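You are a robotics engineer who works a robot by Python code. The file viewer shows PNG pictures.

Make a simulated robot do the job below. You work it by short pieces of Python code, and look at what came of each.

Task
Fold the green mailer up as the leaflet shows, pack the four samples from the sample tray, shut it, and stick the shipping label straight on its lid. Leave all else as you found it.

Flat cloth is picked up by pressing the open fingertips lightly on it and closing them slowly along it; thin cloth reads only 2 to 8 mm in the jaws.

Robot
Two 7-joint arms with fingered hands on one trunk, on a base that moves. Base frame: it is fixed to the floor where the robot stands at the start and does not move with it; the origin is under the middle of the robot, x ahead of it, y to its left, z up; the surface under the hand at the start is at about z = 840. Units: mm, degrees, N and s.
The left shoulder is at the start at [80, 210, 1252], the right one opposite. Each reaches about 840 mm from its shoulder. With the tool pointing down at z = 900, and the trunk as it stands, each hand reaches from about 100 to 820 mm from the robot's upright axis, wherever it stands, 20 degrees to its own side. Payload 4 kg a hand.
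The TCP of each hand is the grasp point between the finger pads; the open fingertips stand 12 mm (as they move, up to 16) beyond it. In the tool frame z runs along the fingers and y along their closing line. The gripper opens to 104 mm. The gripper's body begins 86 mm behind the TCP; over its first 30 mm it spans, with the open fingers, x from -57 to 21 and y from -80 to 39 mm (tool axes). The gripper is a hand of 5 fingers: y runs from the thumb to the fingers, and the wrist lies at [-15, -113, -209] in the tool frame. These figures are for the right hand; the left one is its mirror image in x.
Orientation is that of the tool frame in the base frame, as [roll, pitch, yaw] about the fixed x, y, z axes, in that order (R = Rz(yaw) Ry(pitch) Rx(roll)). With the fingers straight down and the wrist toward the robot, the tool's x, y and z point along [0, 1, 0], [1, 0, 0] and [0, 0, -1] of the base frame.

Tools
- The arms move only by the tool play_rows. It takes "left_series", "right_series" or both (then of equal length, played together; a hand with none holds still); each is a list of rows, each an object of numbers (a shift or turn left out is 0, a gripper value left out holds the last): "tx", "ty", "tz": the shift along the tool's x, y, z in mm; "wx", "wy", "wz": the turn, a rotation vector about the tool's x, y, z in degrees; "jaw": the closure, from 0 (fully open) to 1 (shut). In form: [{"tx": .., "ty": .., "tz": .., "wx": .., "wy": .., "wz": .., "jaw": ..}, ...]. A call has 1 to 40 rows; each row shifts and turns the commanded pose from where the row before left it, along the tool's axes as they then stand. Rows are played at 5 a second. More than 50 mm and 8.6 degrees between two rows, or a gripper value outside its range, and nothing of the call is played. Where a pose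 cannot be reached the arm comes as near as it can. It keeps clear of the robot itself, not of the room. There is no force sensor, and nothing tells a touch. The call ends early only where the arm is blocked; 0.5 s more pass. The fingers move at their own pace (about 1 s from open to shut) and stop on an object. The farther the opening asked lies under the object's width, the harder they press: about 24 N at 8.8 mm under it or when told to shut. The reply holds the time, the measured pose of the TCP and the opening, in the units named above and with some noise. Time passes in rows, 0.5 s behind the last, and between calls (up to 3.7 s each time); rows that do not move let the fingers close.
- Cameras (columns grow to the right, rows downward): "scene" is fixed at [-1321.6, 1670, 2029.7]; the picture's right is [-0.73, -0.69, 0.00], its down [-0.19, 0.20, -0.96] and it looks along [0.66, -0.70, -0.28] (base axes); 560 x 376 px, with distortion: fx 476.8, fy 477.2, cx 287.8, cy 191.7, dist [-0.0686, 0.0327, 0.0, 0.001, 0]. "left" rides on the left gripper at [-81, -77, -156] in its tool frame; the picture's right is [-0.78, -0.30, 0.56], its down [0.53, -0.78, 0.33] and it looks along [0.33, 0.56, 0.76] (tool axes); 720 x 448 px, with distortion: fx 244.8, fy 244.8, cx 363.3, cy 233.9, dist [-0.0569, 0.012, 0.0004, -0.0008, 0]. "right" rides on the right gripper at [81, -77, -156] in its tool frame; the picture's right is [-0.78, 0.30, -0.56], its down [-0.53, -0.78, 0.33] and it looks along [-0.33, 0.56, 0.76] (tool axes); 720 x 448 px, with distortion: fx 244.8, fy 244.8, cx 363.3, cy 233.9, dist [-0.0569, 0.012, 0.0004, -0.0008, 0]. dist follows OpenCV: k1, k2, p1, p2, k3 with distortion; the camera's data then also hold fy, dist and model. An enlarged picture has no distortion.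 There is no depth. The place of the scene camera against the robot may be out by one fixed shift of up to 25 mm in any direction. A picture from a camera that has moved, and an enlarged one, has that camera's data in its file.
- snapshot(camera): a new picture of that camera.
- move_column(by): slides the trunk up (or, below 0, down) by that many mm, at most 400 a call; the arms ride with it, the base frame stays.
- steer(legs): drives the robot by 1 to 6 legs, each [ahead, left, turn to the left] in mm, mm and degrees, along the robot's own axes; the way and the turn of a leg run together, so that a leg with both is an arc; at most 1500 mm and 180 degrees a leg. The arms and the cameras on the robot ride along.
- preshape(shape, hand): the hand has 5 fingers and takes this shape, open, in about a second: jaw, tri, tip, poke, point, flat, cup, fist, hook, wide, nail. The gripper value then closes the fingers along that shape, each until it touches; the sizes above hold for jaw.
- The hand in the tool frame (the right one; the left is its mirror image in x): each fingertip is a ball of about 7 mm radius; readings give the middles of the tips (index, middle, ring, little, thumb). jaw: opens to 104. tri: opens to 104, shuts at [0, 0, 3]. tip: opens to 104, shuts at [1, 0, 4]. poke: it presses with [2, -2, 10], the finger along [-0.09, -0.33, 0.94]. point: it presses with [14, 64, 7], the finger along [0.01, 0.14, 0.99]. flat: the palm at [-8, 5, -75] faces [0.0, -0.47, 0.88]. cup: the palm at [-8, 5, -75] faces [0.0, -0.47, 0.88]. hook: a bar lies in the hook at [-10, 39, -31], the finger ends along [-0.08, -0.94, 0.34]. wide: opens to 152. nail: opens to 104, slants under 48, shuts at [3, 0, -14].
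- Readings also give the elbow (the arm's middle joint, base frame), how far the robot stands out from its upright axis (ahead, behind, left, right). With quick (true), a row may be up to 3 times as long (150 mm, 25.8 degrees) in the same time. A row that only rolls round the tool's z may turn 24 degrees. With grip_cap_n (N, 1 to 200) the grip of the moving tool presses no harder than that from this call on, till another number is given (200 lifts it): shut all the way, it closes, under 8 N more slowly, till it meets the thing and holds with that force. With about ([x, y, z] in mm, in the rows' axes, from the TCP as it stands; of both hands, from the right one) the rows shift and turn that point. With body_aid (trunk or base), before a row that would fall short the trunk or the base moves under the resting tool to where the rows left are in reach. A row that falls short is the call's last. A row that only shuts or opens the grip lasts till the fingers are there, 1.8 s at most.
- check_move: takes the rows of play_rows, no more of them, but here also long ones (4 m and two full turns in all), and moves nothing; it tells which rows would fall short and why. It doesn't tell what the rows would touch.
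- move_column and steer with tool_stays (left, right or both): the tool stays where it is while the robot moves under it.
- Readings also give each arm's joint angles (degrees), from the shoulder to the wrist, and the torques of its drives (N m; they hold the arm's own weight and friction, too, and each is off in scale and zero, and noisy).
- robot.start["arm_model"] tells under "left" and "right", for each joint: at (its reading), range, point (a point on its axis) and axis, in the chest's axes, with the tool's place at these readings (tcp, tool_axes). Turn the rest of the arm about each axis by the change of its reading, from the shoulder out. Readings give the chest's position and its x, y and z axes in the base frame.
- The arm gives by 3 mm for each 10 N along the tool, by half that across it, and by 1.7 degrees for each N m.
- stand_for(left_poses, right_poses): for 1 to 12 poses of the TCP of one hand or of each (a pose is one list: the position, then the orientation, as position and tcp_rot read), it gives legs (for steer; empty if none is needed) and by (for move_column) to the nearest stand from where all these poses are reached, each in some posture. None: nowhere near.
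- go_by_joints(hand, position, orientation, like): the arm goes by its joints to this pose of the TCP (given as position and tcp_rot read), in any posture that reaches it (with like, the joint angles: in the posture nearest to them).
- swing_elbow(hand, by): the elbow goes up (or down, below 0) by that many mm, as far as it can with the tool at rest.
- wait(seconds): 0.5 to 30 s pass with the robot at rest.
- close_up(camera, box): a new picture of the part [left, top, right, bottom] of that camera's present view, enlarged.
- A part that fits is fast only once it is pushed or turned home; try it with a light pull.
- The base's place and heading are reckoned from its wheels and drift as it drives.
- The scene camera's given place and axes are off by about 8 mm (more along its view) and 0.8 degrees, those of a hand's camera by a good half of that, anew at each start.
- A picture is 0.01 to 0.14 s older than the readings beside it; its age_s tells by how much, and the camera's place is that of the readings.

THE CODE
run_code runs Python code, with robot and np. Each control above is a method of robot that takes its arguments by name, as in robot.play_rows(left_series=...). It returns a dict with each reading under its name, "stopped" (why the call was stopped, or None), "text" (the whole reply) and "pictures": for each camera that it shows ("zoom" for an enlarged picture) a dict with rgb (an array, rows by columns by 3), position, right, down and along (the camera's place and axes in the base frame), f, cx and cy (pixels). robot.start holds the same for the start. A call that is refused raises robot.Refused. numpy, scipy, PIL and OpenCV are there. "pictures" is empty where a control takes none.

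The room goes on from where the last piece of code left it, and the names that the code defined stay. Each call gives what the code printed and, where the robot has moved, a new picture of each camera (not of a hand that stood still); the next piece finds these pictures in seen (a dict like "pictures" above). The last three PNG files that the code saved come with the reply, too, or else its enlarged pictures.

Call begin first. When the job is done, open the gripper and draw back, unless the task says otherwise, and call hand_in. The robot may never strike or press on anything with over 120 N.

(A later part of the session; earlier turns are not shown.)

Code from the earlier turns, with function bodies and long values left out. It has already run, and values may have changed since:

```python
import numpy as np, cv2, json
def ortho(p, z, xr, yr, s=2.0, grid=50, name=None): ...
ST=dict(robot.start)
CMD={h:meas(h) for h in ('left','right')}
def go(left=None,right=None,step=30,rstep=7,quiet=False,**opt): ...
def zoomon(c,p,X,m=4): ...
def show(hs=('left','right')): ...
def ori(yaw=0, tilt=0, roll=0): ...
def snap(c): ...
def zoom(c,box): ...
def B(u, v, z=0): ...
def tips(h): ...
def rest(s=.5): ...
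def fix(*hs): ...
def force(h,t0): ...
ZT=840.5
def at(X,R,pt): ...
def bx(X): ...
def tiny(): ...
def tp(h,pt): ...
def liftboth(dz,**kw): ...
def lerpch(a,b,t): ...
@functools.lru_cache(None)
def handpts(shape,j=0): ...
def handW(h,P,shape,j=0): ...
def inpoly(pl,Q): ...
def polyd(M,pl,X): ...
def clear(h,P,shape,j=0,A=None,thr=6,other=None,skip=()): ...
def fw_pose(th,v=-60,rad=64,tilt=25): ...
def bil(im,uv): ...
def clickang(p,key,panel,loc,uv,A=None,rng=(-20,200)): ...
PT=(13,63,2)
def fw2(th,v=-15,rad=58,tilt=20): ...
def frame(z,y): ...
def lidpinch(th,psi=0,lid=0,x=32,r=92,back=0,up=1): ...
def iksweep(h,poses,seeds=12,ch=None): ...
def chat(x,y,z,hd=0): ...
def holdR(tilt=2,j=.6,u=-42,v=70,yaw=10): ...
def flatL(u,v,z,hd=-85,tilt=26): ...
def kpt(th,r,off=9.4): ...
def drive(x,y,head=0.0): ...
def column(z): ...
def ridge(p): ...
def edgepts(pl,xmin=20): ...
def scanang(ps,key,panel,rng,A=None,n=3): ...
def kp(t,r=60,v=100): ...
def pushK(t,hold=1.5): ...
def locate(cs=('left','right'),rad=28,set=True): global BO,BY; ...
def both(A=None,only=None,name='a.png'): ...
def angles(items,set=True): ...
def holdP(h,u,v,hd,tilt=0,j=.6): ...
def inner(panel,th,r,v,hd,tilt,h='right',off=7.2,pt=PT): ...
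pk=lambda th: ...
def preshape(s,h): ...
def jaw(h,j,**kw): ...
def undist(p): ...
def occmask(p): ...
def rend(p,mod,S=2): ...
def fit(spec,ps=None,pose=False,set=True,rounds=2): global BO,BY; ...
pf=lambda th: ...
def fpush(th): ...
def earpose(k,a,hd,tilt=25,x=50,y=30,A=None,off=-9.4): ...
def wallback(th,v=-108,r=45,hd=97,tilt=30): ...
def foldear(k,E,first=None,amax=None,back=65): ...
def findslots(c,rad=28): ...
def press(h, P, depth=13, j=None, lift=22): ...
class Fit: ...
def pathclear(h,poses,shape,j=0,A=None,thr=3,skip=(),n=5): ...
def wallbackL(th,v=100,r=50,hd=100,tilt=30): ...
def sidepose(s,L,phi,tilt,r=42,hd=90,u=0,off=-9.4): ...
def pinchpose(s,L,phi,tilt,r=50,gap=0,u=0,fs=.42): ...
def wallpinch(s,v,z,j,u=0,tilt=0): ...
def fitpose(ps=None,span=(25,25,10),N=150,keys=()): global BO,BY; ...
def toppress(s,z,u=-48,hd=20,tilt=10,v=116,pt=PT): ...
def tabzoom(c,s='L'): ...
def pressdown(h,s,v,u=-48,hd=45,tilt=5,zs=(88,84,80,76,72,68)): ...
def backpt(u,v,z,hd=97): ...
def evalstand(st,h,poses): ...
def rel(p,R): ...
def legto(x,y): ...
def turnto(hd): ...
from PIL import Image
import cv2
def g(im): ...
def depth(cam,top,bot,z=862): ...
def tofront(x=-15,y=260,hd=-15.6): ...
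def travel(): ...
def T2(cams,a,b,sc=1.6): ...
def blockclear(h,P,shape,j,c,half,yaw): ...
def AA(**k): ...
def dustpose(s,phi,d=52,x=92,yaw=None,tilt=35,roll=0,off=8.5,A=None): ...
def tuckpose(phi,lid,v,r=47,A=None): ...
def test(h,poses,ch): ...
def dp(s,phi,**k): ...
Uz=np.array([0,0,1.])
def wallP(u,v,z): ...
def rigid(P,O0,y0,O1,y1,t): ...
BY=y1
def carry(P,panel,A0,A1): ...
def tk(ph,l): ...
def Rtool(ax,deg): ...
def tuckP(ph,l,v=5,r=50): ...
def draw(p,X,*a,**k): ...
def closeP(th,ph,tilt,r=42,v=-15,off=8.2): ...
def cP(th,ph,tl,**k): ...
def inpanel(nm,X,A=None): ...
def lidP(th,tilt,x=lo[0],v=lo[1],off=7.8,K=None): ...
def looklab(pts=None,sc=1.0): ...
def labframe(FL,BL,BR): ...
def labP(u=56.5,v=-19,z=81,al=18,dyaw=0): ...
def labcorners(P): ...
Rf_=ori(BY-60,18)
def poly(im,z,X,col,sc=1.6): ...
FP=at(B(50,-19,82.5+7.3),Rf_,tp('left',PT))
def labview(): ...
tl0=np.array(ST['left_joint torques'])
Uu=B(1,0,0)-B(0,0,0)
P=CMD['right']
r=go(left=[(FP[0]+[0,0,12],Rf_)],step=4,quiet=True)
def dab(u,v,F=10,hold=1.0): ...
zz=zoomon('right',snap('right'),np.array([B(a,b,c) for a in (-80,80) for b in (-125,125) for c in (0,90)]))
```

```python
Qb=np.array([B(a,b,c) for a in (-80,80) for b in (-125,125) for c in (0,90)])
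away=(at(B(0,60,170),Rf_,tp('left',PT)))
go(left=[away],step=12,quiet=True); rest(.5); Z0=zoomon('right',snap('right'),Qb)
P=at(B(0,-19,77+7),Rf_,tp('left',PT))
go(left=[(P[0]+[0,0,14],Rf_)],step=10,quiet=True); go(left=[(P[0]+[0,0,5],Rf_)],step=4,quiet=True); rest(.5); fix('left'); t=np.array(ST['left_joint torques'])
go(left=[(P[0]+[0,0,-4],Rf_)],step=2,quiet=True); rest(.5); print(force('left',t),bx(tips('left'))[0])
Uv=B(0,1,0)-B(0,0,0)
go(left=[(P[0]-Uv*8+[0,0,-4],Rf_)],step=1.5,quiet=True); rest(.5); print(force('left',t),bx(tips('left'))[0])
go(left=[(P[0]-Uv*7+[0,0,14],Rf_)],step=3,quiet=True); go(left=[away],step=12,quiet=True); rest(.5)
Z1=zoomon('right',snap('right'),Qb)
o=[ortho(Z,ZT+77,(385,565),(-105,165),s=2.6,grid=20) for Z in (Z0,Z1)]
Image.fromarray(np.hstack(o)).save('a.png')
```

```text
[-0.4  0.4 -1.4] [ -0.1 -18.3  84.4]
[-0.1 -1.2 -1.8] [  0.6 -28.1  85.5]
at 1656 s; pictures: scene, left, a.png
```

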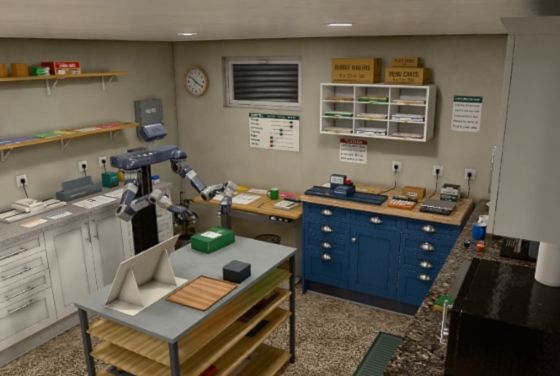

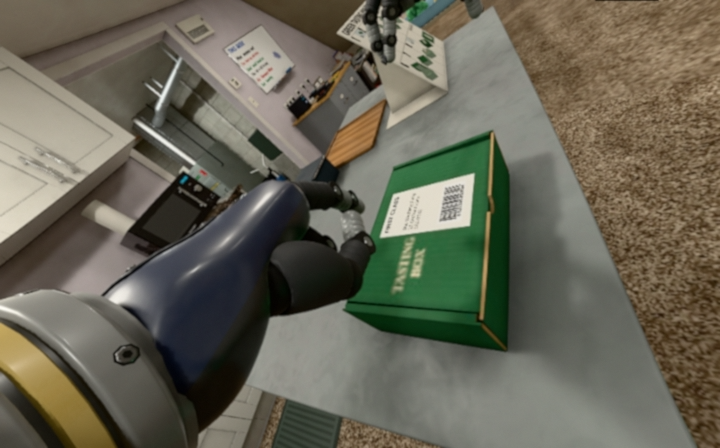

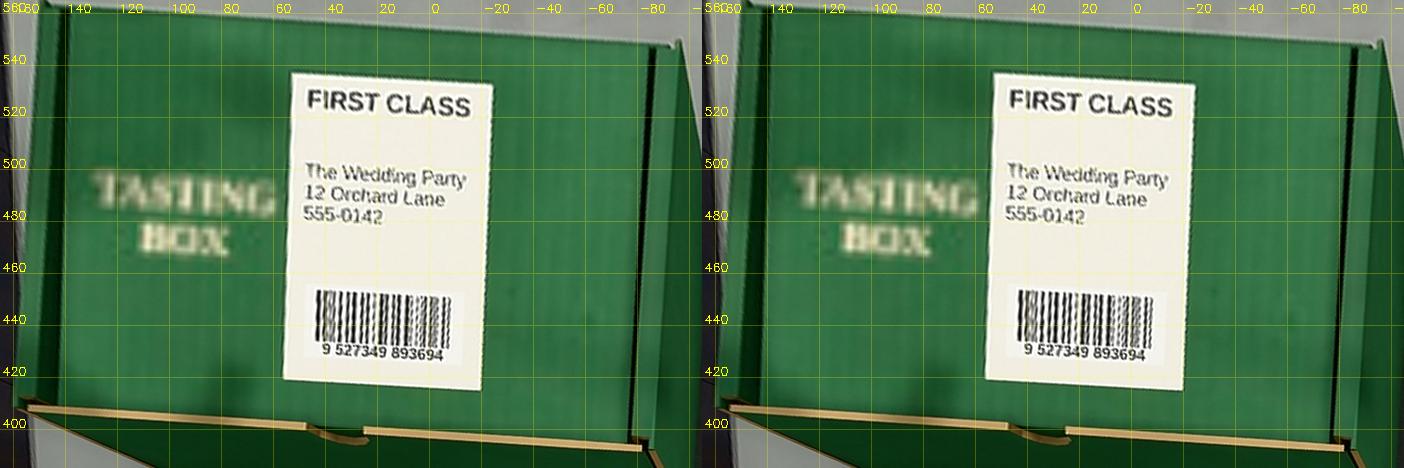

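```python
go(left=[(B(-90,170,250),ori(BY-35,10))],right=[(B(-110,-170,250),ori(BY+25,10))],step=15,rstep=4)
preshape('jaw','left'); preshape('jaw','right'); jaw('left',0.0,grip_cap_n=200); jaw('right',0.0,grip_cap_n=200); rest(3)
Qb=np.array([B(a,b,c) for a in (-85,85) for b in (-130,130) for c in (0,90)])
FZ=[zoomon(h,snap(h),Qb) for h in ('left','right')]
Image.fromarray(np.hstack([z['rgb'] for z in FZ])).save('a.png')
o=[ortho(Z,ZT+78,(380,570),(-110,170),s=2.5,grid=0) for Z in FZ]
Image.fromarray(np.hstack(o)).save('b.png')
s=zoom('scene',[90,200,290,334]); Image.fromarray(s['rgb']).save('c.png'); show()
```

```text
left p [ 394.9  205.9 1092.4] rel [  0.1 -10.  -38.6] err [-0.5 -0.2  1.9] 0.2 w 0.0 q [ 20.  54. -29.  92.  42. -90.  -7.]
right p [ 352.9 -131.5 1089.6] rel [ -0.2 -10.5  21.3] err [-0.2  0.4 -0.9] 0.5 w 98.8 q [ 51.  61. -51.  98.  59. -81.   1.]
left p [ 395.1  205.3 1092.3] rel [  0.1 -10.  -38.6] err [-0.3 -0.7  1.8] 0.2 w 101.2 q [ 20.  54. -29.  92.  42. -90.  -7.]
right p [ 352.7 -132.5 1090.2] rel [ -0.1 -10.4  21.4] err [-0.4 -0.6 -0.3] 0.4 w 98.8 q [ 51.  61. -51.  98.  59. -81.   0.]
at 1663 s; pictures: scene, right, left, a.png, b.png, c.png
```

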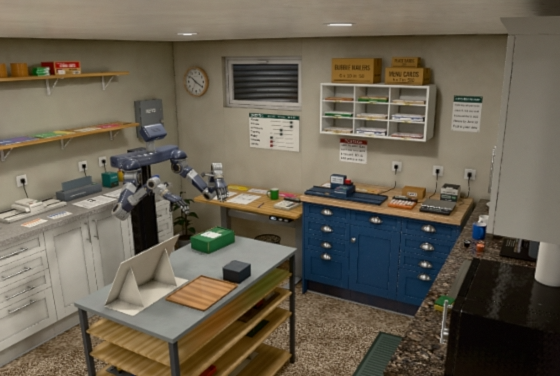

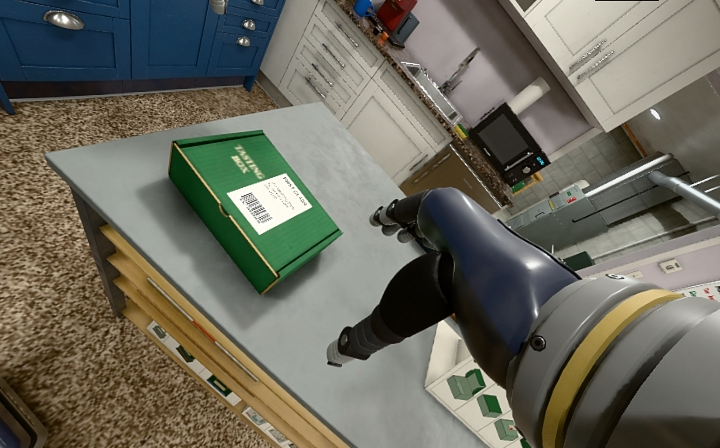

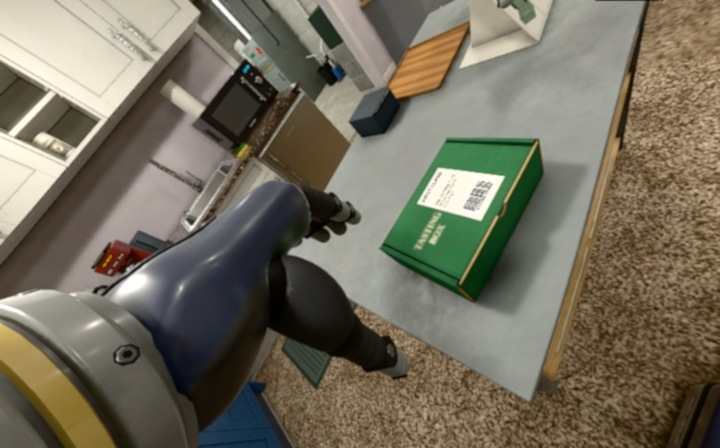

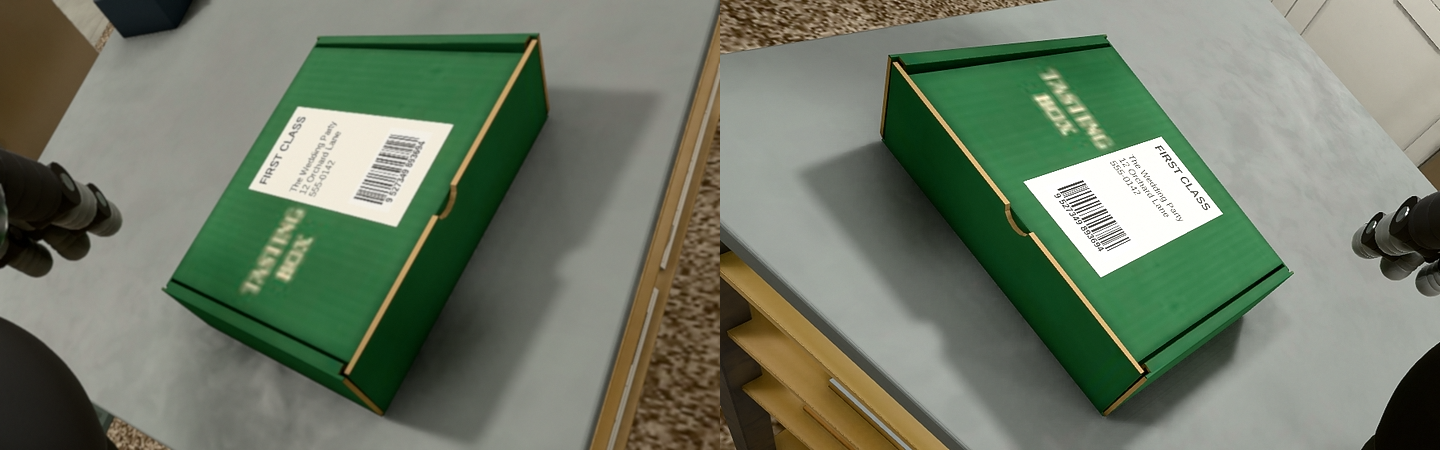

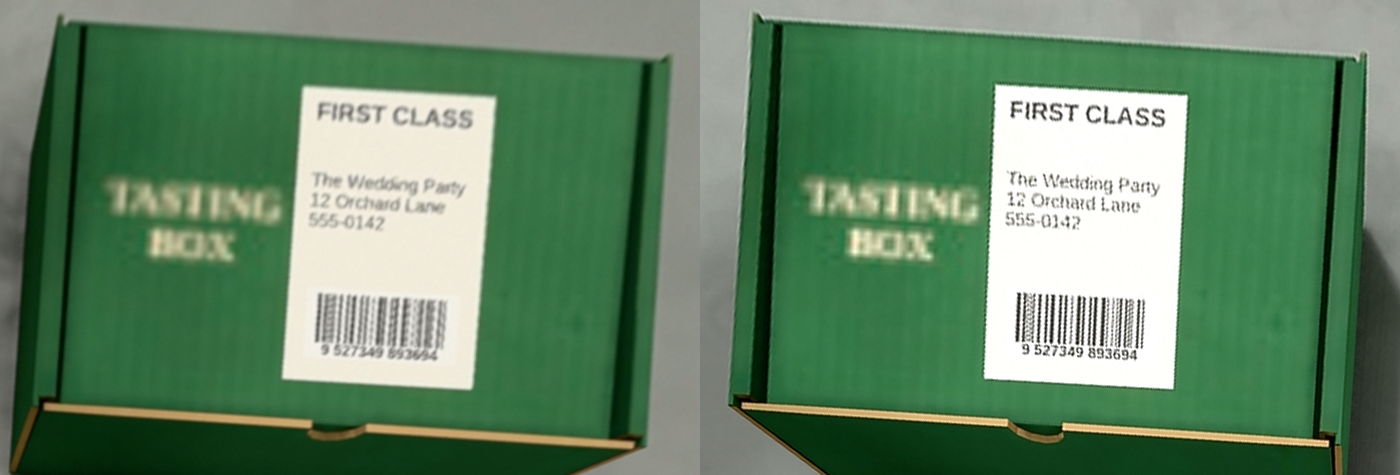

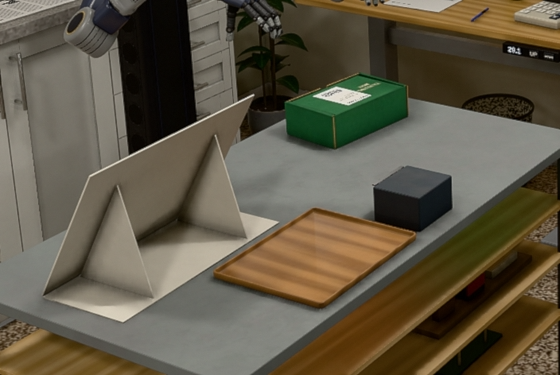

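```python
go(left=[rel([430,200,1110],ori(-15,12))],right=[rel([430,-200,1110],ori(15,12))],step=15,rstep=4); rest(3)
a=robot.start['pictures']['scene']['rgb']; b=snap('scene')['rgb']
f=lambda im: cv2.resize(im[150:376,40:330],None,fx=2.5,fy=2.5,interpolation=cv2.INTER_CUBIC)
Image.fromarray(np.hstack([f(a),f(b)])).save('a.png')
d=np.abs(cv2.GaussianBlur(a,(0,0),1).astype(int)-cv2.GaussianBlur(b,(0,0),1).astype(int)).max(2)
Image.fromarray(cv2.resize(np.uint8(np.clip(d*4,0,255)),None,fx=2,fy=2)).save('b.png')
```

```text
left p [ 248.6  300.5 1110.5] rel [  0.  -11.8 -18. ] err [-0.  -2.   0.5] 0.4 w 101.3 q [  41.   45.  -32.  131.   41. -111.   15.]
right p [ 223.2  -96.2 1111. ] rel [ -0.2 -12.3  11.5] err [-1.6  0.7  1. ] 0.4 w 98.8 q [ 60.  57. -52. 131.  54. -96.  25.]
at 1670 s; pictures: scene, right, left, a.png, b.png
```

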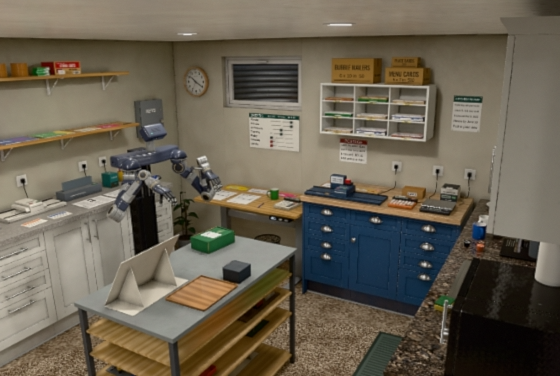

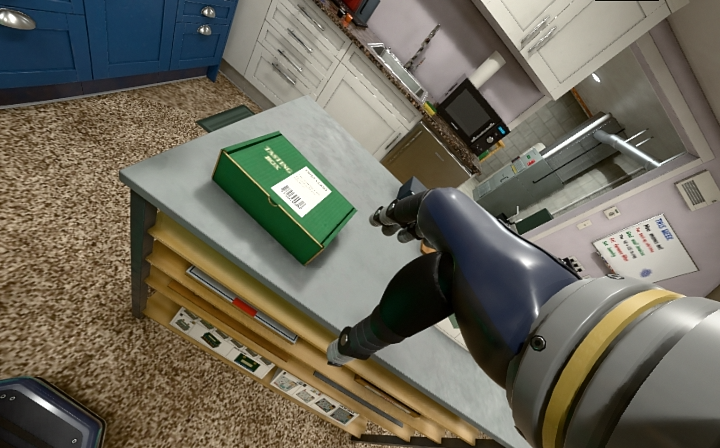

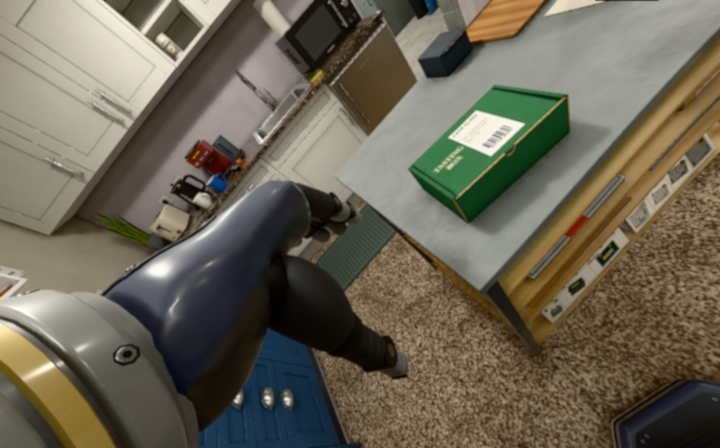

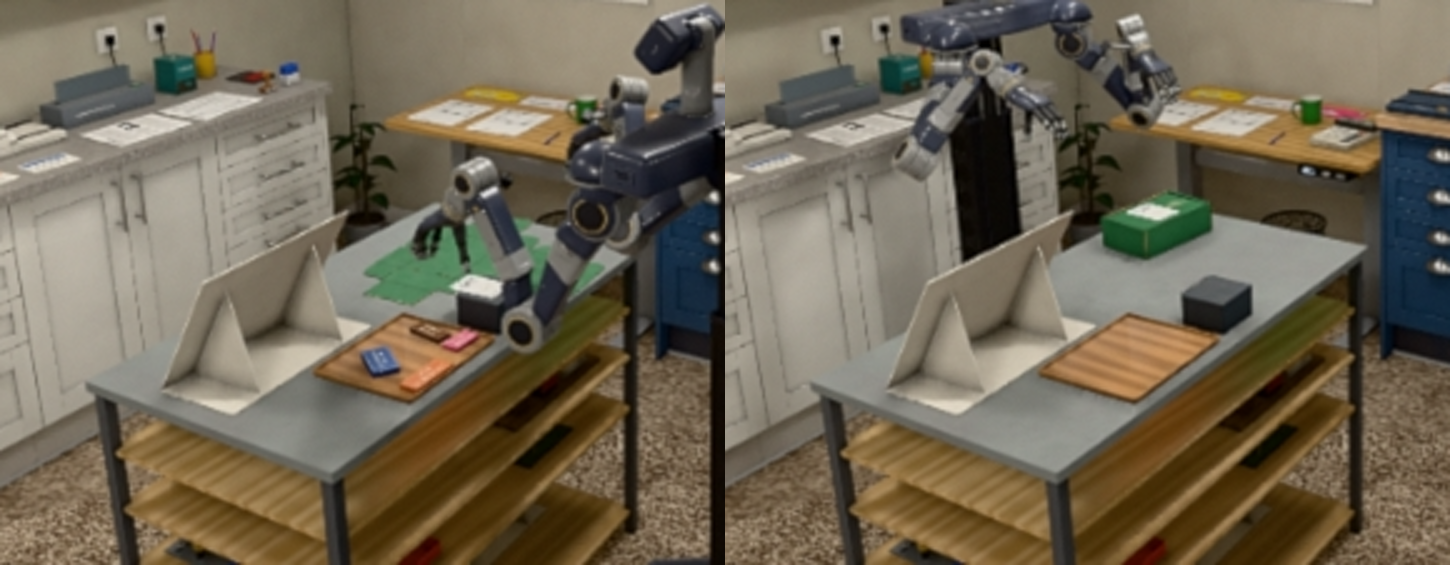

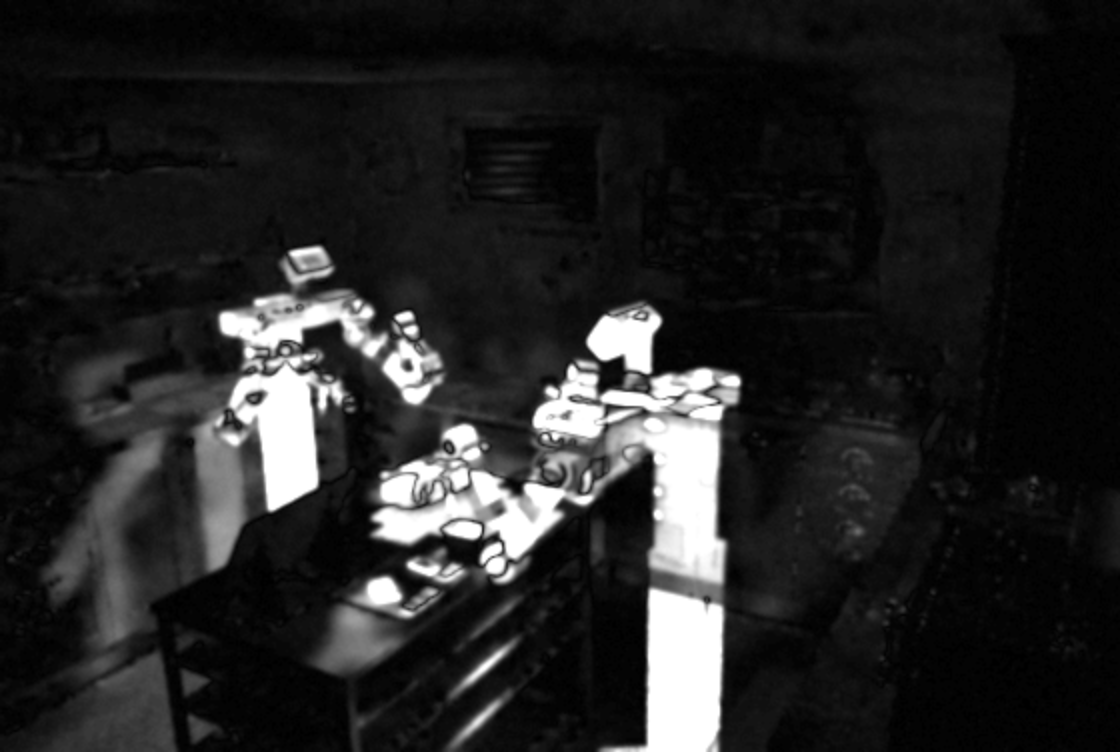

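Request:
hand_in()

```text
Handed in.
```

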